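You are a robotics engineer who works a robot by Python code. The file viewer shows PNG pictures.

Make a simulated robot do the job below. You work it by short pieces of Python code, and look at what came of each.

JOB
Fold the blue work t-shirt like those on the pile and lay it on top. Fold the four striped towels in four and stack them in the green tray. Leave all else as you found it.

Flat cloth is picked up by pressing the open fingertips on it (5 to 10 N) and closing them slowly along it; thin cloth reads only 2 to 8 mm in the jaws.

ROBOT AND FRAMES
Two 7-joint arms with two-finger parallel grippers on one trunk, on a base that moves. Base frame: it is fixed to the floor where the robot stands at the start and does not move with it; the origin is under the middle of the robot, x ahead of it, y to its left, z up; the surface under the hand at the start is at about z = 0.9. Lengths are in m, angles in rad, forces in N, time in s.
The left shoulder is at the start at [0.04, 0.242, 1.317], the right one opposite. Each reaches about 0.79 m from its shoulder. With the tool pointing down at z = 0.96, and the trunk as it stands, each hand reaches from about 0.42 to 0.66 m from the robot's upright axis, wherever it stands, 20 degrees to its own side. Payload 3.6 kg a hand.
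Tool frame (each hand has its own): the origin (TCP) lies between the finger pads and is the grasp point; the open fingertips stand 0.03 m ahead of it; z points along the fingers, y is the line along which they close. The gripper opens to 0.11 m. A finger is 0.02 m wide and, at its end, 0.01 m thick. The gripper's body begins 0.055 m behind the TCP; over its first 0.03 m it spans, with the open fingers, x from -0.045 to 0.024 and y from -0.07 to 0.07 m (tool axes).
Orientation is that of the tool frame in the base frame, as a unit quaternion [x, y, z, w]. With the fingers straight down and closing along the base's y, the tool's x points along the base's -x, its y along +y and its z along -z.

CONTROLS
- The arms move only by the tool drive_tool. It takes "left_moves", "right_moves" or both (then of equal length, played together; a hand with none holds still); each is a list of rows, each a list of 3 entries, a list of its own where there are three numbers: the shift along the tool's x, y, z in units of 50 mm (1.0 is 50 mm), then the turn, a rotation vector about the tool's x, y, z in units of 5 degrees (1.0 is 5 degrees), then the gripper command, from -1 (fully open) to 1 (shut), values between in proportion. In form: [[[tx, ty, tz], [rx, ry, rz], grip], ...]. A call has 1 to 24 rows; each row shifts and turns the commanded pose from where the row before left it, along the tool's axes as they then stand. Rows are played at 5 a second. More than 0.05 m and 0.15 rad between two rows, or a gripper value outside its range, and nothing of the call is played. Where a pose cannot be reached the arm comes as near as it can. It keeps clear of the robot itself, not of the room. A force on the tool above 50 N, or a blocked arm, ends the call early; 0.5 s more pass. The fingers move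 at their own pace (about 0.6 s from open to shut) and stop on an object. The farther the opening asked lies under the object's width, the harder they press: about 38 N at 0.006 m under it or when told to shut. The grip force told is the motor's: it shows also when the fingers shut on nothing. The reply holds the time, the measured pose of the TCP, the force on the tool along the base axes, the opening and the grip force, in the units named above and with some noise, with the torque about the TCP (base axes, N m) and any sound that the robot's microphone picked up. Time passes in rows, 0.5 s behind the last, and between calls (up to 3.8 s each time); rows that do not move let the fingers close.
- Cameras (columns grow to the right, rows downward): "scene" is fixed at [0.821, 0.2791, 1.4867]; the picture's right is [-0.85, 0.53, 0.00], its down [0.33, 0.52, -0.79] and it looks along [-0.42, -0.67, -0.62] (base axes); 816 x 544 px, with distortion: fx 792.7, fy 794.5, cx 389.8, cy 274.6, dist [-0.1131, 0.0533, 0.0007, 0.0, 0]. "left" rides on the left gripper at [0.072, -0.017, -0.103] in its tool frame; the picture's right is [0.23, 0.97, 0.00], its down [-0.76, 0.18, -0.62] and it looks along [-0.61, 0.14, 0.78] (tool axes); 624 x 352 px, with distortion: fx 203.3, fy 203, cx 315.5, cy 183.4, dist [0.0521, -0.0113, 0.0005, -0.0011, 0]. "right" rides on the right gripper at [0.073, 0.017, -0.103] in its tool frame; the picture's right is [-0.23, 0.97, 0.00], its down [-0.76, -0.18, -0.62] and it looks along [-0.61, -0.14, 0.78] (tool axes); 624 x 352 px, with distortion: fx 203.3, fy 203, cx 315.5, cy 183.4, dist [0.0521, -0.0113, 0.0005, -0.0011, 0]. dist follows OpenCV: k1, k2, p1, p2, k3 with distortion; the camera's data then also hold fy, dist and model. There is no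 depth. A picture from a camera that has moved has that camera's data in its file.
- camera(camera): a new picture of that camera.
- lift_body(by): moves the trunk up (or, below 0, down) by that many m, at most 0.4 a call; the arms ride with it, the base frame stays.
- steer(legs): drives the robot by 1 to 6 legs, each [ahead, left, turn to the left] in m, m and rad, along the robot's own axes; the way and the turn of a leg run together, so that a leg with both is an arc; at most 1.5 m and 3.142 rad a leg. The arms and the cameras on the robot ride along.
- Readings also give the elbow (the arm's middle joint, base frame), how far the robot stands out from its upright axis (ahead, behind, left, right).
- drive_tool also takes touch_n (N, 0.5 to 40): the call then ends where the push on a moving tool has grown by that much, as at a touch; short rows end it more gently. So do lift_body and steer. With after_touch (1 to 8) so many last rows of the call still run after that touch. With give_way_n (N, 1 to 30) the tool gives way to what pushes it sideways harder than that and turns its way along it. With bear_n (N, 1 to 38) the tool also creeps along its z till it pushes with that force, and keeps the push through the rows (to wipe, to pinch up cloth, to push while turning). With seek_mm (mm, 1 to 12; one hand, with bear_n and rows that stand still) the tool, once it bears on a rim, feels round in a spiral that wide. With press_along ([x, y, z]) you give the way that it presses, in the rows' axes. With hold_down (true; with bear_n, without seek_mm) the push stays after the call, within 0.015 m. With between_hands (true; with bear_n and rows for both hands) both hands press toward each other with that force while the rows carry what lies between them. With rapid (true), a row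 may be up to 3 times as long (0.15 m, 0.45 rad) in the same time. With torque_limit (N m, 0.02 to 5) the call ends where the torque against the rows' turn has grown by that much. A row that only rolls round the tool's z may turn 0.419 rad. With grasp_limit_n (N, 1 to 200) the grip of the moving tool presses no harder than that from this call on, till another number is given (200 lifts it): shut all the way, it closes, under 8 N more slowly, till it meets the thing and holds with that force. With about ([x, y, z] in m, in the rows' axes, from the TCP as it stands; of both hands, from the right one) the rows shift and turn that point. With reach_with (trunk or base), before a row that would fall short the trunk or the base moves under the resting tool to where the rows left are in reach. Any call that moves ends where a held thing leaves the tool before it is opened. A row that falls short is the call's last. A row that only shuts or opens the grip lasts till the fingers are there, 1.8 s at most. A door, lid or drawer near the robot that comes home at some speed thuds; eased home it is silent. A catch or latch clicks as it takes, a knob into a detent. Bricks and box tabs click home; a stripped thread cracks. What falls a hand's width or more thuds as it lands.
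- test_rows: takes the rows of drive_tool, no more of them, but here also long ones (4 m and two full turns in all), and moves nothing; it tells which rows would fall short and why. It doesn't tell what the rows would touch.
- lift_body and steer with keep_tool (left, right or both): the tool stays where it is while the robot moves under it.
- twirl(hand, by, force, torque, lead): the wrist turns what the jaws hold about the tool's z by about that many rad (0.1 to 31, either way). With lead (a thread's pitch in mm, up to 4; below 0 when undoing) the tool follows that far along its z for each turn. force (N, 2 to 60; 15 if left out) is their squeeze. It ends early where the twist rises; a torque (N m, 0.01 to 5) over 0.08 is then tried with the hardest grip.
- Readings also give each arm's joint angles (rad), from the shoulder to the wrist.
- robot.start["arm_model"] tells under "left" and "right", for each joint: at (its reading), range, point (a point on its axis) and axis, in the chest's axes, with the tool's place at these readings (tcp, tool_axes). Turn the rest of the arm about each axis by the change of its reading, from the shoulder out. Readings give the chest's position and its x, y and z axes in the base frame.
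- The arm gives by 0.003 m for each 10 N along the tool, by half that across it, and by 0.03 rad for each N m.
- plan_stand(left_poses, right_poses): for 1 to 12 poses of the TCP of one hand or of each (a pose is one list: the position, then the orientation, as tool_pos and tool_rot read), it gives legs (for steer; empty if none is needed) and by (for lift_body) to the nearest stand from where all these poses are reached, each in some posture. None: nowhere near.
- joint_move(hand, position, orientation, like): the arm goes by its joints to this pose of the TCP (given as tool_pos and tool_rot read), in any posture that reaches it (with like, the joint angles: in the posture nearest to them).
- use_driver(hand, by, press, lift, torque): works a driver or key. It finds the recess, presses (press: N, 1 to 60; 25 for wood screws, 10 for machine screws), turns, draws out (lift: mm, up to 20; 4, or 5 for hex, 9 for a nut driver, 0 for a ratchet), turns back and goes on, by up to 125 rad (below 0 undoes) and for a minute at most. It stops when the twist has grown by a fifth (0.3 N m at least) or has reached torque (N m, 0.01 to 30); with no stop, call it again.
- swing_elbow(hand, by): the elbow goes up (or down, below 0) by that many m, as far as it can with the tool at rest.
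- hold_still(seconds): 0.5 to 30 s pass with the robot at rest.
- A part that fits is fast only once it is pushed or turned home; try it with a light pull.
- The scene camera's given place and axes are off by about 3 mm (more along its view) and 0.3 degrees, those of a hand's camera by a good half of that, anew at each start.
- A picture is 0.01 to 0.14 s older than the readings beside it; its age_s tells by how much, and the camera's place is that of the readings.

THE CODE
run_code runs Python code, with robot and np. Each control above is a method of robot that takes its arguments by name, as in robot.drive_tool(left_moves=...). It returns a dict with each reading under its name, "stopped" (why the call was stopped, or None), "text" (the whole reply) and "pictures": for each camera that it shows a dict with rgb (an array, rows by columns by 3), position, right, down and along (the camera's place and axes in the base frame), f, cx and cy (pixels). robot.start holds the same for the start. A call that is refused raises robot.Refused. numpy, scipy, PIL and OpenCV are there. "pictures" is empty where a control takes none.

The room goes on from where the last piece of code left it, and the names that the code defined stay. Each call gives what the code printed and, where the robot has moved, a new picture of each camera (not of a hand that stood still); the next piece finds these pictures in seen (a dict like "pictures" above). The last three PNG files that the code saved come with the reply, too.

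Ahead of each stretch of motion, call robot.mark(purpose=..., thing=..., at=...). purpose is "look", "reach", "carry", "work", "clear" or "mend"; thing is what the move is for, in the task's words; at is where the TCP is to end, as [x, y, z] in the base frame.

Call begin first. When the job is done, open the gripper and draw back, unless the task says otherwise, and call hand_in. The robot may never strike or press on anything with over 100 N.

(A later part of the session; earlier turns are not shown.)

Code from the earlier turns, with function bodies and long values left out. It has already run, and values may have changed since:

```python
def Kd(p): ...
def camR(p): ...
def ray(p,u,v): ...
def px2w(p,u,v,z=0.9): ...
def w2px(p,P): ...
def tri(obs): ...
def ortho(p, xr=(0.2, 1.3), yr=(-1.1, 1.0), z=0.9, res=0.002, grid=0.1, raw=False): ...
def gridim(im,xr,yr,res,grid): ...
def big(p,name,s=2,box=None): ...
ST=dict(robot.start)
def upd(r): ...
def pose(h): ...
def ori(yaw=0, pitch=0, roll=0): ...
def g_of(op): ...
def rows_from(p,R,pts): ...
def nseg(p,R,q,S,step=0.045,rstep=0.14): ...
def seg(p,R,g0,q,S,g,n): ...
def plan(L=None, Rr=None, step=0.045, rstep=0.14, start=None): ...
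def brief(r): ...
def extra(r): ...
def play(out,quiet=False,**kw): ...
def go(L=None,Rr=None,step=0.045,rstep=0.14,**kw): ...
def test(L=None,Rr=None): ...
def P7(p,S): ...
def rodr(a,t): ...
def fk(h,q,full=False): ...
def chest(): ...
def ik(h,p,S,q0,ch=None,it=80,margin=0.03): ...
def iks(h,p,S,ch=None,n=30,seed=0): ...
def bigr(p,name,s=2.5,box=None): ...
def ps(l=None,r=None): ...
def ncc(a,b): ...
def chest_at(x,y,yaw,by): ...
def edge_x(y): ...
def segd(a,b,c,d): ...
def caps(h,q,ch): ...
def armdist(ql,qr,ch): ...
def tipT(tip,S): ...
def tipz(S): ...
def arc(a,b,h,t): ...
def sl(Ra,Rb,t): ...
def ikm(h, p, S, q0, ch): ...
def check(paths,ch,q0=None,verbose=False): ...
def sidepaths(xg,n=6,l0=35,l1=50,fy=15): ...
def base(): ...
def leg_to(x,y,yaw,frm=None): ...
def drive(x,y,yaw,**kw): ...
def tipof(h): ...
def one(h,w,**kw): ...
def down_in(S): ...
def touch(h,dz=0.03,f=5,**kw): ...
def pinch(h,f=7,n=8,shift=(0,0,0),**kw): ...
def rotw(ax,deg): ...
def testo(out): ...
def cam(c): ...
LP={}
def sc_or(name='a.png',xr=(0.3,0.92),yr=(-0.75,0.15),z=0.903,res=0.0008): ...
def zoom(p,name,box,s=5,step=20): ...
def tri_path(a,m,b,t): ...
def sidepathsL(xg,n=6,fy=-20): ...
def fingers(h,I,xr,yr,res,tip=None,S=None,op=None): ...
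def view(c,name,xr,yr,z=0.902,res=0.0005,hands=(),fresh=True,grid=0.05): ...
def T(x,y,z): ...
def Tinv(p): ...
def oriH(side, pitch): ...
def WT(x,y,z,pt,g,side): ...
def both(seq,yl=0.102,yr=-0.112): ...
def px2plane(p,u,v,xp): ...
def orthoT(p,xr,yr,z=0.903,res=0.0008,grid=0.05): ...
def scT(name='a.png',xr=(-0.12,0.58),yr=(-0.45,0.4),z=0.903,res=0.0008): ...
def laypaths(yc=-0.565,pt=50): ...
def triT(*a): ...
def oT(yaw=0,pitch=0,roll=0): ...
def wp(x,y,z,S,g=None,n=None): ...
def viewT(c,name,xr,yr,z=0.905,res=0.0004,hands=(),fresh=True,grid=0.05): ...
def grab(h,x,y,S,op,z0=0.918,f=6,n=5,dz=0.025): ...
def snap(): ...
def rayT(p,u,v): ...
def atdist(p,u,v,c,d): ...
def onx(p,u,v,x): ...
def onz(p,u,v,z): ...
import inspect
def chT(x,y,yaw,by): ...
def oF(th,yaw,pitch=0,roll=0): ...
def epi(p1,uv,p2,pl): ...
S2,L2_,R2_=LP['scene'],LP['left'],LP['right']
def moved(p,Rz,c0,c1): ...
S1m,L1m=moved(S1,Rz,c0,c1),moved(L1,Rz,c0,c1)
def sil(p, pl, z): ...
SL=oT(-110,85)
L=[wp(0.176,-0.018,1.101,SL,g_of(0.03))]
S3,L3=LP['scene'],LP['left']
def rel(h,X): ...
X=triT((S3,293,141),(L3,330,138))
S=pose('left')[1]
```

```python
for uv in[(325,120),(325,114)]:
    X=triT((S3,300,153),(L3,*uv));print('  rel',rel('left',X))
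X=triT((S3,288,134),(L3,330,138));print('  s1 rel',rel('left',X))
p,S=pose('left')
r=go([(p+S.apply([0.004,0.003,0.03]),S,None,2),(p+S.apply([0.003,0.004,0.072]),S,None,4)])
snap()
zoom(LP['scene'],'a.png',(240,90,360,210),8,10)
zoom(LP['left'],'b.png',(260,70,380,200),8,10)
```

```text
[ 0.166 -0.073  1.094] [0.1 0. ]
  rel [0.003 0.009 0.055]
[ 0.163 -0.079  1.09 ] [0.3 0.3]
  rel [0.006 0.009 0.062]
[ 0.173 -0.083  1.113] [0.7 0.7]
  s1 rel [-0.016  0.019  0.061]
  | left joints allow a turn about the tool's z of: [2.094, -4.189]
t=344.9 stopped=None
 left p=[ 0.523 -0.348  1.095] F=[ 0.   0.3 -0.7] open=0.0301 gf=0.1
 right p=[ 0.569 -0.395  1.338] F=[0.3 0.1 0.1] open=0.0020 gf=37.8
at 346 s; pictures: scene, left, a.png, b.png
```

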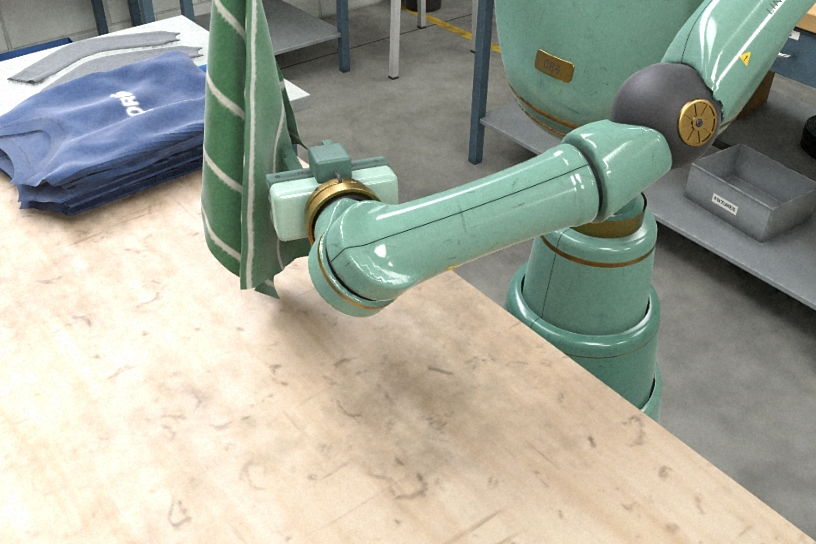

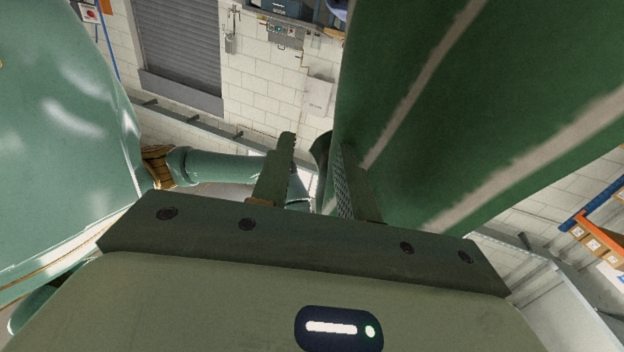

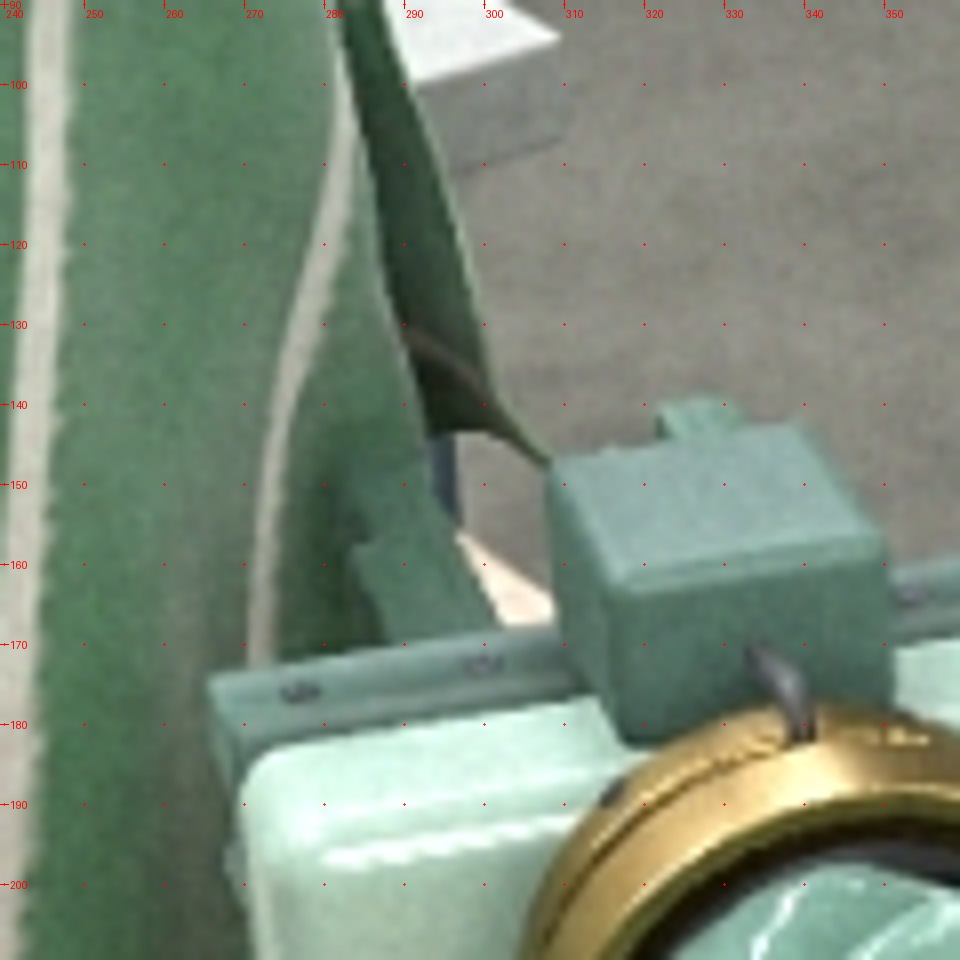

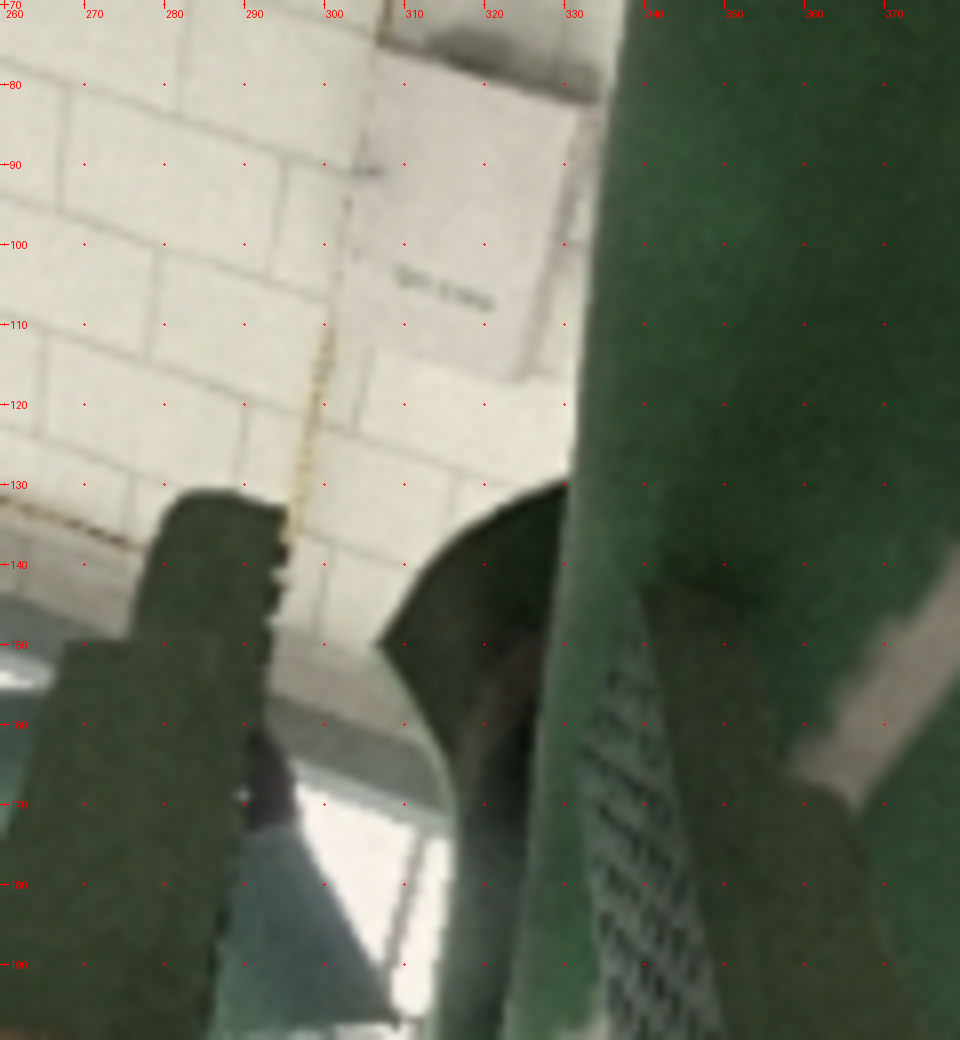

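```python
S4,L4=LP['scene'],LP['left']
S=pose('left')[1]
print([np.round(w2px(S4,tipof('left')+S.apply([-0.01,y,0])),1) for y in(0.015,0.025,-0.015,-0.025)])
for sc in[(309,148),(304,141),(305,143)]:
    X=triT((S4,*sc),(L4,307,150));print('  rel',rel('left',X))
X=triT((S4,296,132),(L4,316,168));print(' s1 rel',rel('left',X))
X=triT((S4,288,136),(L4,326,132));print(' AD rel',rel('left',X))
```

```text
[array([[287.2, 139.5]]), array([[277.5, 141. ]]), array([[316. , 135.3]]), array([[325.5, 133.9]])]
[ 0.152 -0.08   1.091] [0.2 0.3]
  rel [ 0.001 -0.006 -0.004]
[ 0.15  -0.089  1.095] [0.9 1.2]
  rel [-0.004 -0.004  0.005]
[ 0.151 -0.087  1.094] [0.8 1.1]
  rel [-0.003 -0.004  0.002]
[ 0.159 -0.09   1.108] [0.1 0.1]
 s1 rel [-0.016  0.005  0.001]
[ 0.153 -0.12   1.088] [0.7 0.9]
 AD rel [0.001 0.009 0.033]
at 346 s; pictures: none, as the robot has not moved
```

```python
tp=tipof('left');S=pose('left')[1];S2_=oT(-100,85)
t1=tp+S.apply([-0.002,-0.012,0.005]);t2=tp+S.apply([-0.003,-0.014,0.016])
r=go([(tipT(t1,oT(-104,85)),oT(-104,85),None,2),(tipT(t2,S2_),S2_,None,2)])
snap()
zoom(LP['scene'],'a.png',(240,90,360,210),8,10)
zoom(LP['left'],'b.png',(260,90,380,220),8,10)
```

```text
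| left joints allow a turn about the tool's z of: [2.094, -4.363]
t=347.5 stopped=None
 left p=[ 0.501 -0.36   1.097] F=[-0.3  0.2 -0.6] open=0.0301 gf=0.0
 right p=[ 0.569 -0.395  1.338] F=[ 0.3  0.5 -0.4] open=0.0020 gf=38.7
at 350 s; pictures: scene, left, a.png, b.png
```

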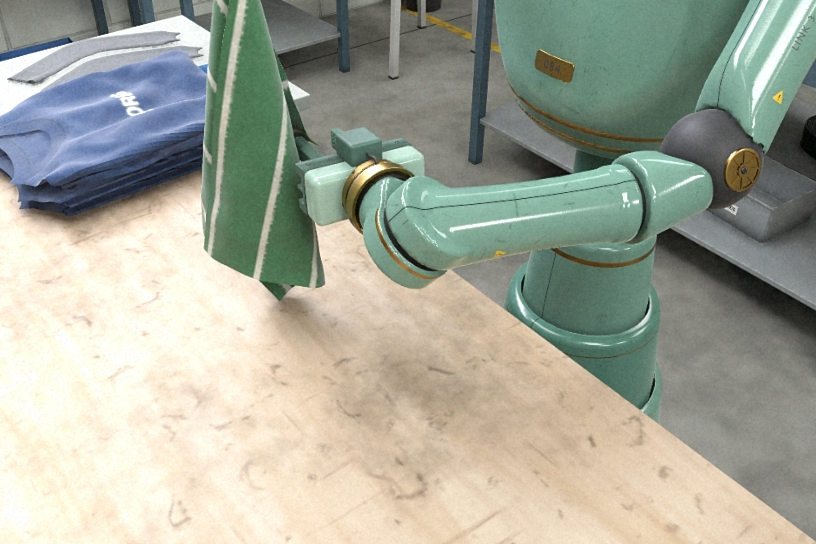

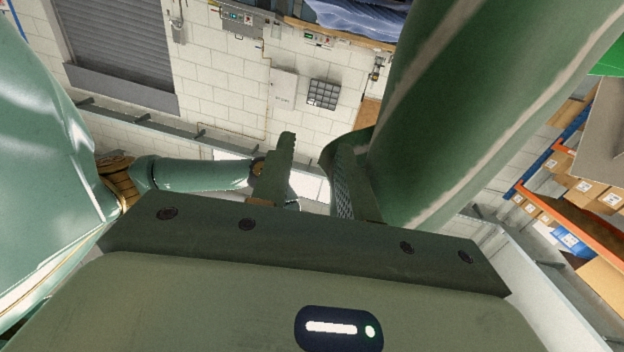

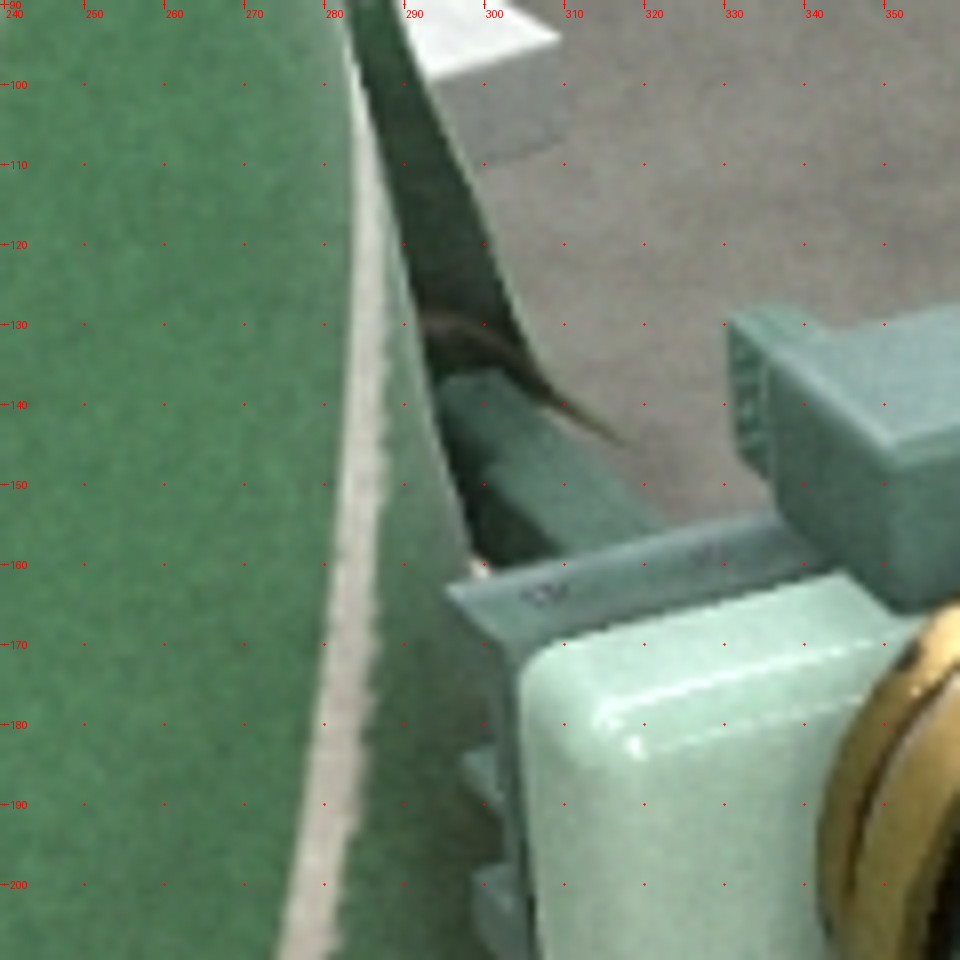

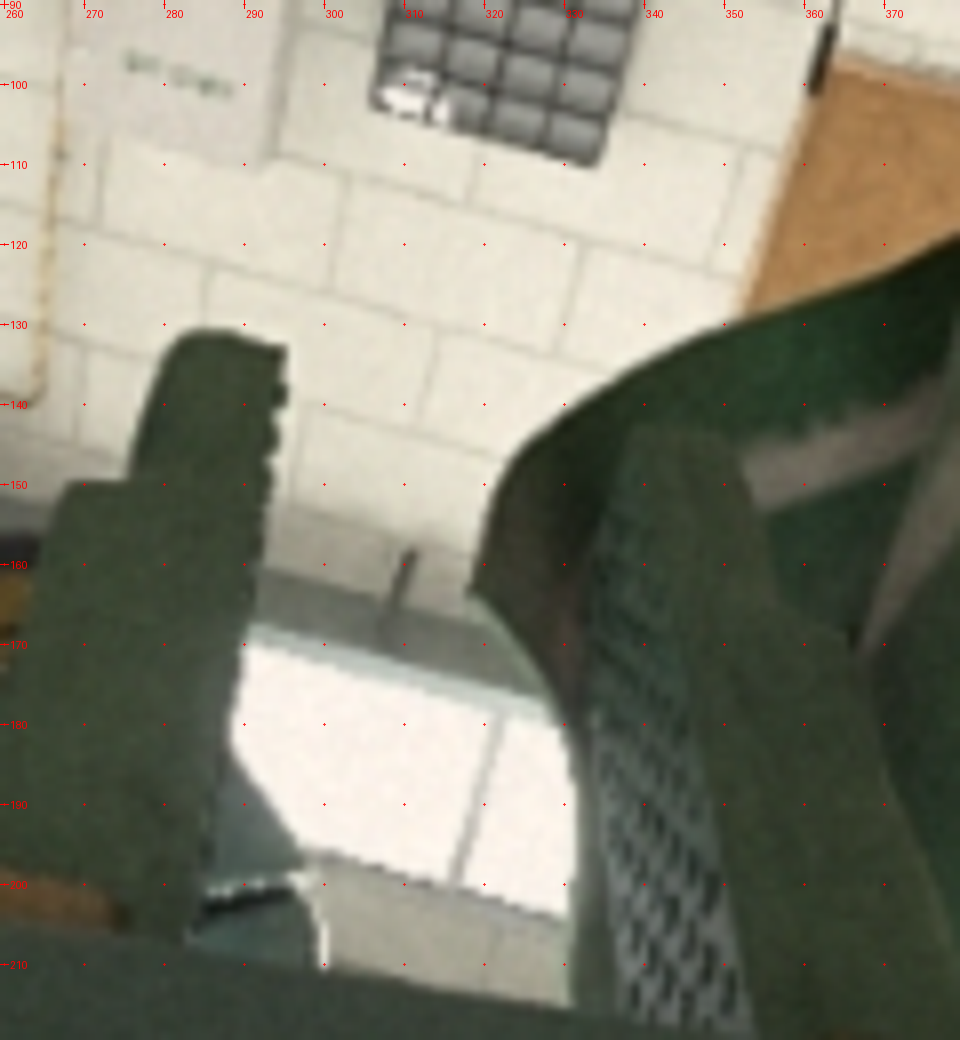

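```python
X=triT((LP['scene'],315,141),(LP['left'],318,163));print(rel('left',X))
p,S=pose('left')
r=go([(p+S.apply([-0.003,0.004,0.012]),S,None,2),(p+S.apply([-0.003,0.013,0.013]),S,1.0,3),(None,None,1.0,1)])
snap()
zoom(LP['scene'],'a.png',(240,90,360,210),8,10)
zoom(LP['left'],'b.png',(260,90,380,220),8,10)
```

```text
[ 0.143 -0.082  1.096] [0.1 0.1]
[-0.001  0.003 -0.016]
  | left joints allow a turn about the tool's z of: [2.094, -4.363]
t=352.7 stopped=None
 left p=[ 0.512 -0.373  1.098] F=[-0.4  0.2 -0.7] open=0.0020 gf=10.7
 right p=[ 0.569 -0.395  1.338] F=[0.4 0.3 0.1] open=0.0020 gf=37.7
at 355 s; pictures: scene, left, a.png, b.png
```

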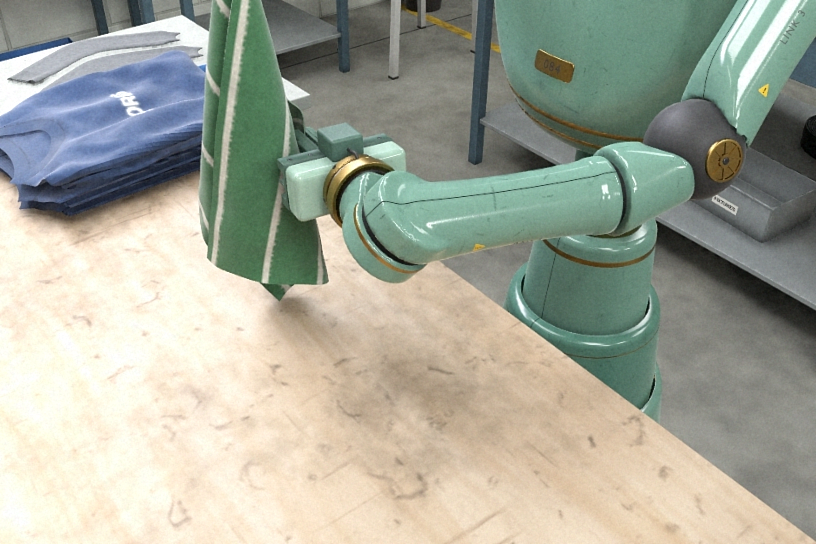

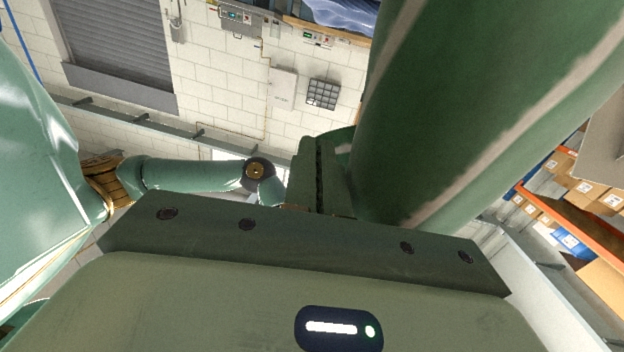

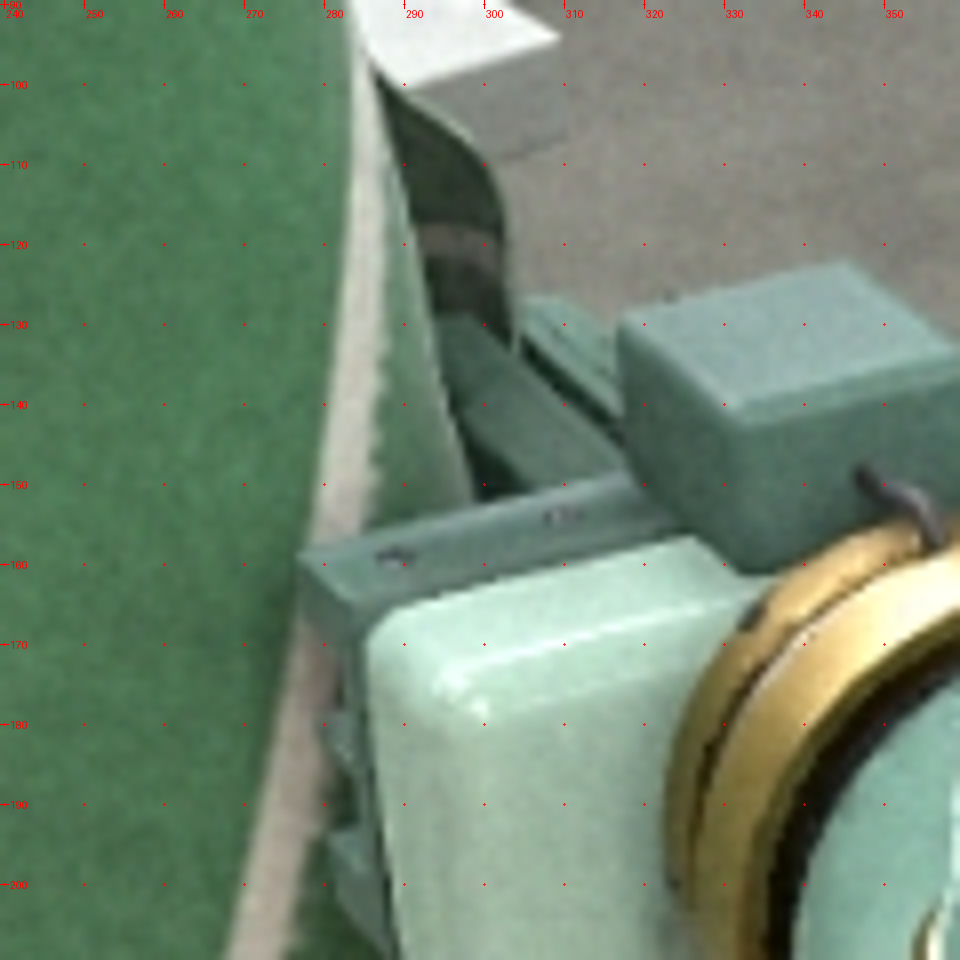

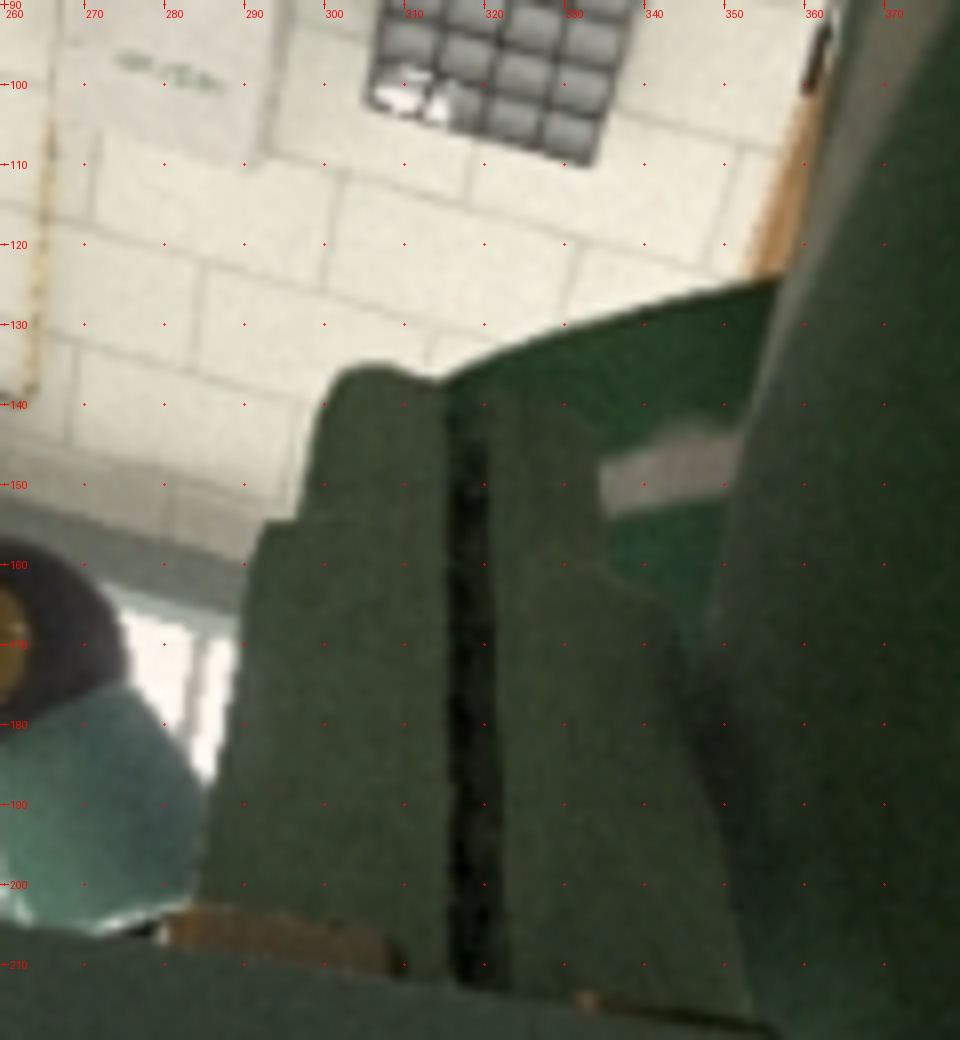

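```python
print(Tinv(tipof('left')),np.linalg.norm(tipof('left')-tipof('right')))
QN={'left':np.array(ST['left_joint angles']),'right':np.array(ST['right_joint angles'])}
Rr=[wp(0.22,-0.095,1.305,oT(215,-35)),wp(0.235,-0.10,1.29,oT(170,-20)),wp(0.25,-0.105,1.275,oT(128,0)),wp(0.265,-0.11,1.26,oT(90,20))]
L=[wp(0.175,-0.02,1.115,oT(-100,80)),wp(0.21,0.045,1.15,oT(-95,65)),wp(0.245,0.09,1.20,oT(-92,45)),wp(0.265,0.108,1.26,oT(-90,22))]
out=plan(L,Rr,rstep=0.145);print(len(out['left']),check(out,chest(),QN));t=test(L,Rr)
if 'every row' in t['text']:
    robot.mark(purpose='work',thing='green towel',at=[float(v) for v in L[-1][0]])
    r=play(out)
    snap()
    zoom(LP['scene'],'a.png',(120,0,480,440),2.5)
```

```text
[ 0.147 -0.111  1.095] 0.2290893609316517
24 ({'left': 0.0002, 'right': 0.0002}, 0.16, 1.138, 0.18)
every row is in reach
  | left joints allow a turn about the tool's z of: [3.142, -3.665] | right joints allow a turn about the tool's z of: [3.491, -2.967]
t=359.8 stopped=None
 left p=[ 0.608 -0.164  1.288] F=[ 0.1 -0.5 -0.7] open=0.0020 gf=10.4
 right p=[ 0.628 -0.402  1.289] F=[0.  0.2 0. ] open=0.0020 gf=37.9
at 361 s; pictures: scene, right, left, a.png
```

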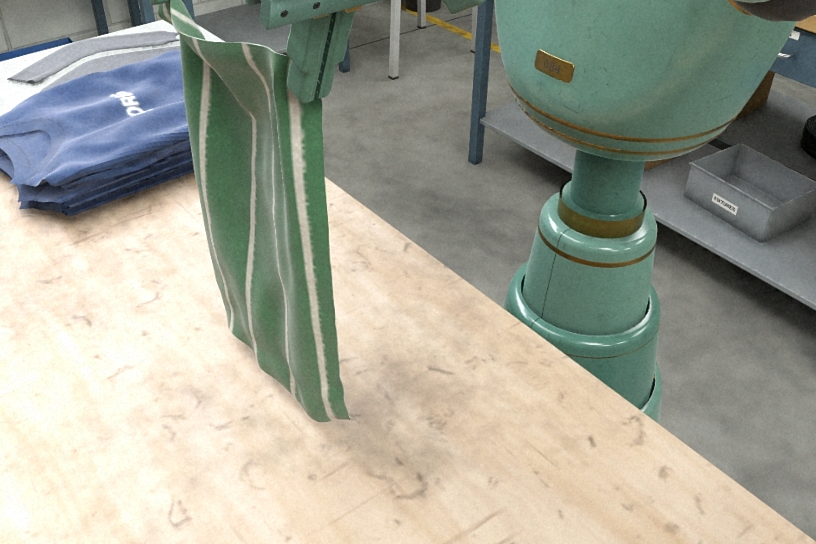

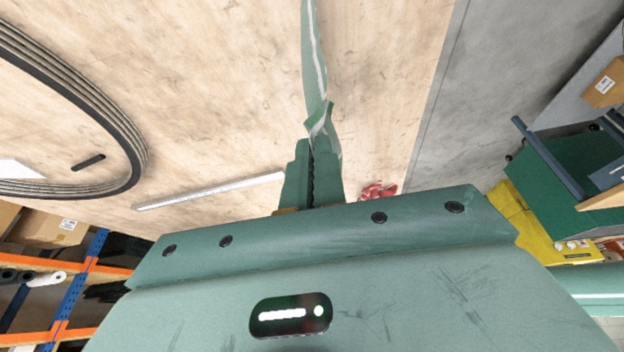

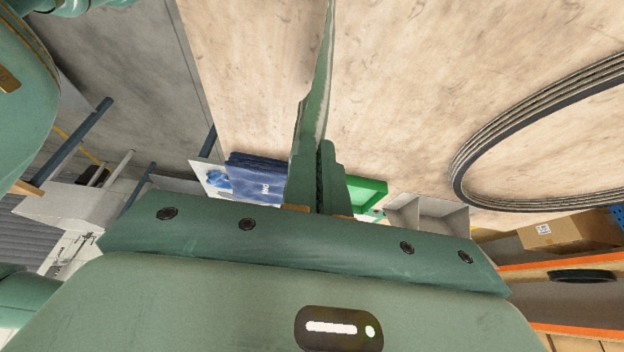

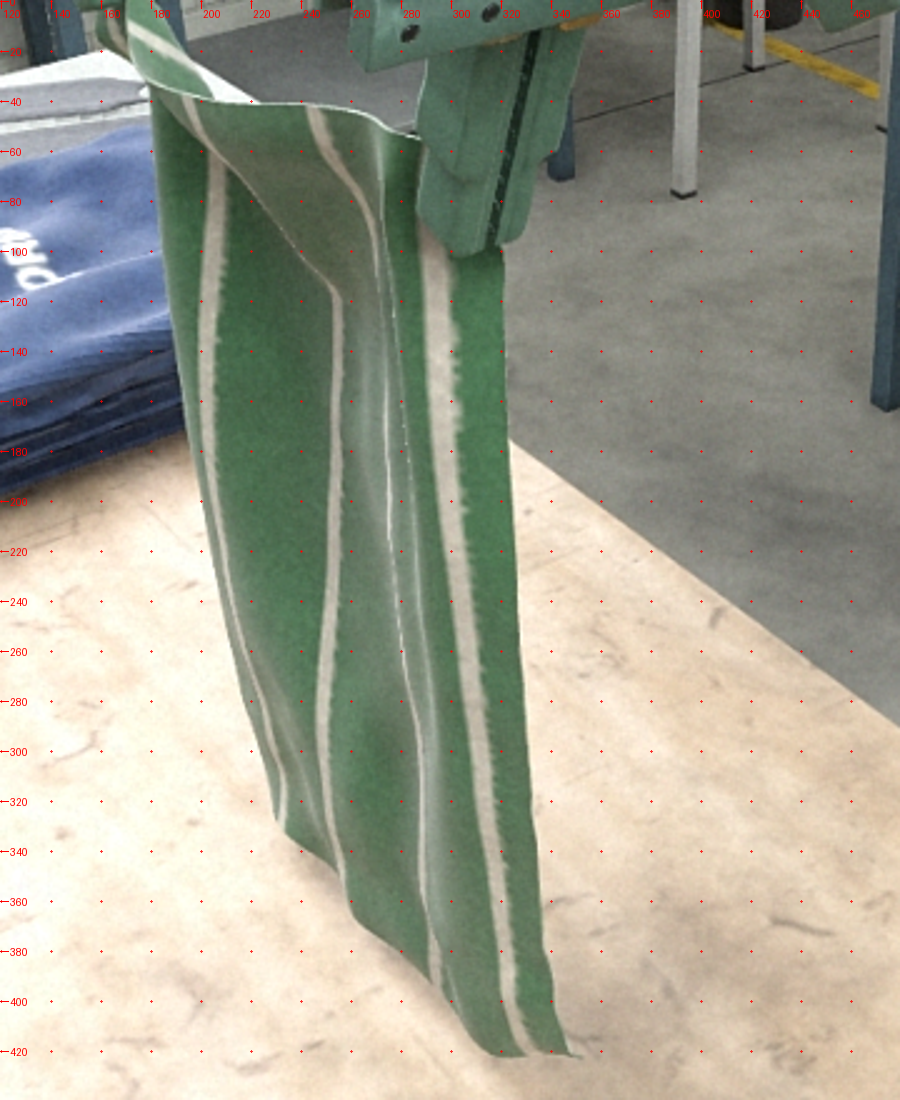

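```python
p=LP['scene']
for nm,(u,v) in dict(D=(350,422),s1=(329,421),s2=(294,392),s3=(257,350),C=(232,332)).items():
    print(nm,[onz(p,u,v,z).round(3) for z in(0.905,0.92,0.935)])
bx=-0.315
for by in(0.065,0.0,-0.03):
    L=[wp(0.075,0.118,1.06,oT(-90,20),None,10),wp(0.23,0.118,0.915,oT(-90,18)),wp(0.28,0.118,0.915,oT(-90,18))]
    Rr=[wp(0.075,-0.11,1.06,oT(90,20)),wp(0.23,-0.11,0.915,oT(90,18)),wp(0.28,-0.11,0.915,oT(90,18))]
    QN={'left':np.array(ST['left_joint angles']),'right':np.array(ST['right_joint angles'])}
    print(by,check(plan(L,Rr),chT(bx,-0.05,0,by),QN))
print(chest()[0])
```

```text
D [array([0.238, 0.108, 0.905]), array([0.245, 0.119, 0.92 ]), array([0.252, 0.13 , 0.935])]
s1 [array([0.254, 0.095, 0.905]), array([0.26 , 0.106, 0.92 ]), array([0.267, 0.118, 0.935])]
s2 [array([0.26 , 0.042, 0.905]), array([0.267, 0.055, 0.92 ]), array([0.274, 0.067, 0.935])]
s3 [array([ 0.26 , -0.034,  0.905]), array([ 0.266, -0.019,  0.92 ]), array([ 0.273, -0.005,  0.935])]
C [array([ 0.268, -0.076,  0.905]), array([ 0.274, -0.06 ,  0.92 ]), array([ 0.28 , -0.044,  0.935])]
0.065 ({'left': 0.0269, 'right': 0.0362}, 0.176, 1.201, 0.03)
0.0 ({'left': 0.0002, 'right': 0.0001}, 0.176, 1.145, 0.4)
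-0.03 ({'left': 0.0002, 'right': 0.0002}, 0.176, 1.12, 0.34)
[ 0.056 -0.385  1.382]
at 361 s; pictures: none, as the robot has not moved
```

```python
robot.mark(purpose='work',thing='green towel',at=[float(v) for v in T(0.075,0.0,1.088)])
L=[wp(0.235,0.115,1.245,oT(-90,18),None,2),wp(0.072,0.115,1.065,oT(-90,15),None,9)]
Rr=[wp(0.235,-0.113,1.245,oT(90,18)),wp(0.072,-0.113,1.065,oT(90,15))]
r=go(L,Rr)
snap()
zoom(LP['scene'],'a.png',(200,100,560,480),3)
scT('b.png',(-0.05,0.4),(-0.25,0.25),0.903,0.0005)
```

```text
| left joints allow a turn about the tool's z of: [3.316, -2.967] | right joints allow a turn about the tool's z of: [2.793, -3.316]
t=364.0 stopped=None
 left p=[ 0.412 -0.176  1.095] F=[ 0.2  0.1 -0.3] open=0.0020 gf=10.5
 right p=[ 0.435 -0.42   1.094] F=[ 0.4  0.9 -0.4] open=0.0020 gf=38.0
at 365 s; pictures: scene, right, left, a.png, b.png
```

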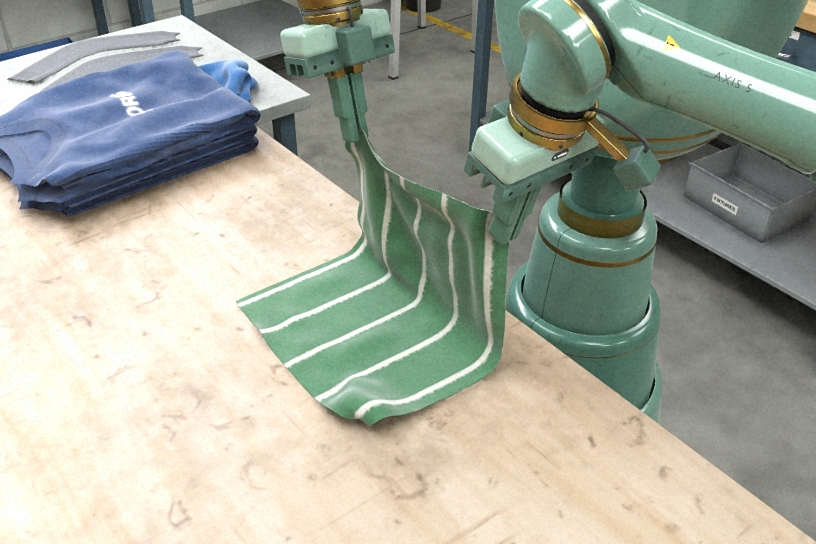

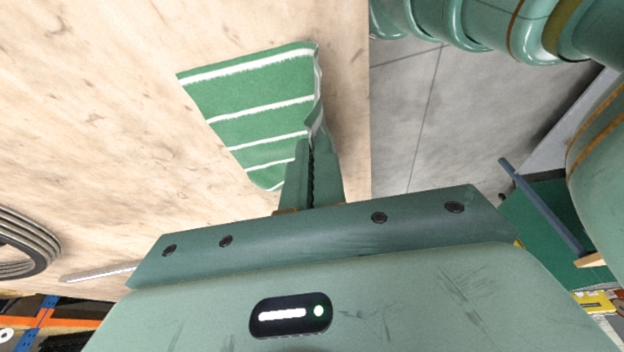

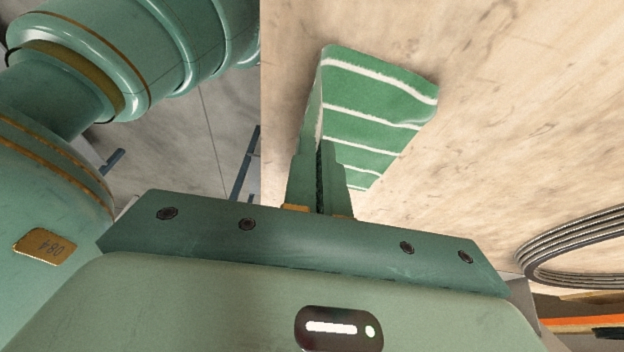

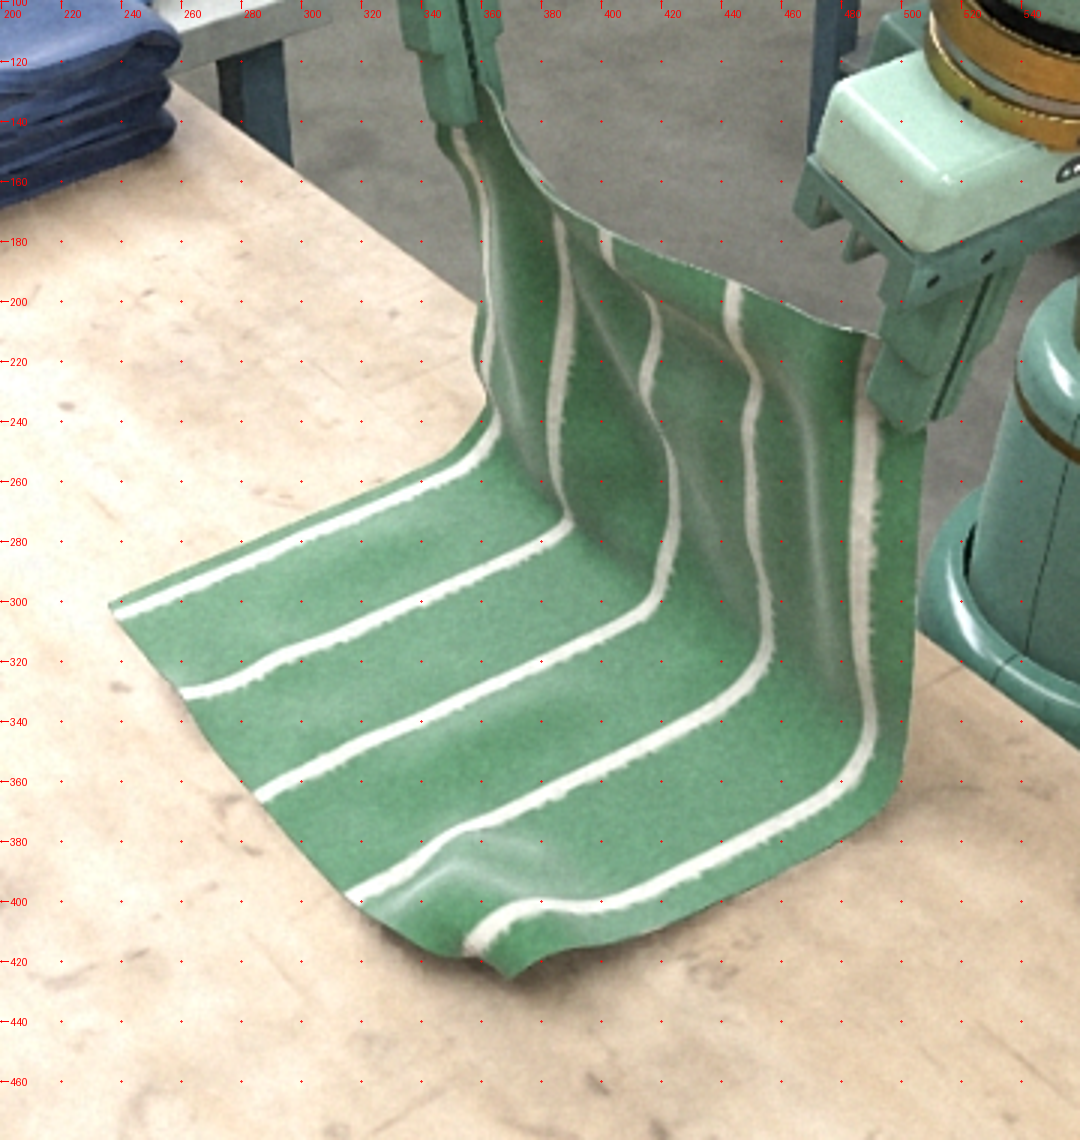

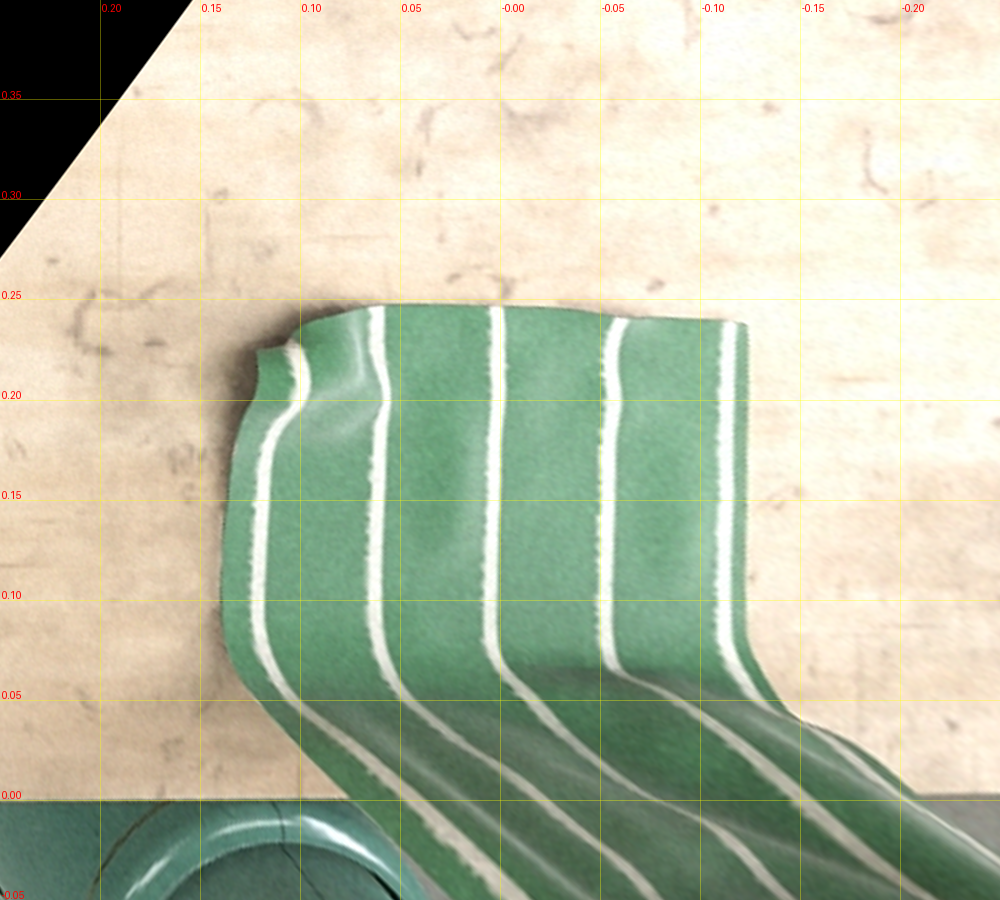

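```python
QN={'left':np.array(ST['left_joint angles']),'right':np.array(ST['right_joint angles'])}
def fold2(th):
    L=[wp(0.15,0.127,0.998,oF(-th/2,-90,15),None,5),wp(0.222,0.131,0.913,oF(-th,-90,15),None,5),wp(0.226,0.131,0.913,oF(-th,-90,15),g_of(0.016),2),wp(0.27,0.131,0.913,oF(-th*0.6,-90,15),None,3),wp(0.27,0.14,0.99,oF(0,-90,15),None,3)]
    Rr=[wp(0.15,-0.112,0.998,oF(-th/2,90,15)),wp(0.218,-0.112,0.913,oF(-th,90,15)),wp(0.222,-0.112,0.913,oF(-th,90,15),g_of(0.016)),wp(0.266,-0.112,0.913,oF(-th*0.6,90,15)),wp(0.266,-0.13,0.99,oF(0,90,15))]
    return L,Rr
for th in(0,15,25,35):
  for by in(0.0,-0.08,-0.15):
    print(th,by,check(plan(*fold2(th)),chT(bx,-0.05,0,by),QN))
```

```text
0 0.0 ({'left': 0.0001, 'right': 0.0002}, 0.187, 1.141, 0.48)
0 -0.08 ({'left': 0.0002, 'right': 0.0001}, 0.187, 1.078, 0.37)
0 -0.15 ({'left': 0.0002, 'right': 0.0002}, 0.187, 1.033, 0.26)
15 0.0 ({'left': 0.0063, 'right': 0.0327}, 0.187, 1.158, 0.03)
15 -0.08 ({'left': 0.0002, 'right': 0.0002}, 0.187, 1.1, 0.4)
15 -0.15 ({'left': 0.0002, 'right': 0.0002}, 0.187, 1.056, 0.24)
25 0.0 ({'left': 0.0278, 'right': 0.0363}, 0.187, 1.167, 0.03)
25 -0.08 ({'left': 0.0002, 'right': 0.0002}, 0.187, 1.113, 0.39)
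25 -0.15 ({'left': 0.0002, 'right': 0.0002}, 0.187, 1.072, 0.22)
35 0.0 ({'left': 0.0606, 'right': 0.0674}, 0.187, 1.174, 0.03)
35 -0.08 ({'left': 0.0131, 'right': 0.0201}, 0.187, 1.125, 0.16)
35 -0.15 ({'left': 0.0018, 'right': 0.0002}, 0.187, 1.081, 0.03)
at 365 s; pictures: none, as the robot has not moved
```

```python
robot.mark(purpose='work',thing='green towel',at=[float(v) for v in T(0.23,0.01,0.94)])
r=upd(robot.lift_body(by=-0.15,keep_tool='both'));brief(r)
L,Rr=fold2(27)
t=test(L,Rr)
if 'every row' in t['text']:
    r=go(L[:2],Rr[:2])
    snap()
    zoom(LP['scene'],'a.png',(180,120,540,480),3)
    viewT('left','b.png',(0.0,0.35),(-0.15,0.25),0.905,0.0005,('left',),fresh=False)
    viewT('right','c.png',(0.0,0.35),(-0.25,0.15),0.905,0.0005,('right',),fresh=False)
```

```text
t=367.6 stopped=None
 left p=[ 0.412 -0.176  1.095] F=[-0.1  0.  -0.6] open=0.0020 gf=10.5
 right p=[ 0.435 -0.419  1.094] F=[0.  0.2 0. ] open=0.0020 gf=38.0
every row is in reach
  | left joints allow a turn about the tool's z of: [2.967, -3.491] | right joints allow a turn about the tool's z of: [3.316, -2.793]
t=370.3 stopped=None
 left p=[ 0.575 -0.147  0.939] F=[-0.1 -1.2 -0.2] open=0.0020 gf=10.5
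 right p=[ 0.594 -0.404  0.939] F=[-0.4  1.2  0.3] open=0.0020 gf=37.8
at 370 s; pictures: scene, right, left, a.png, b.png, c.png
```

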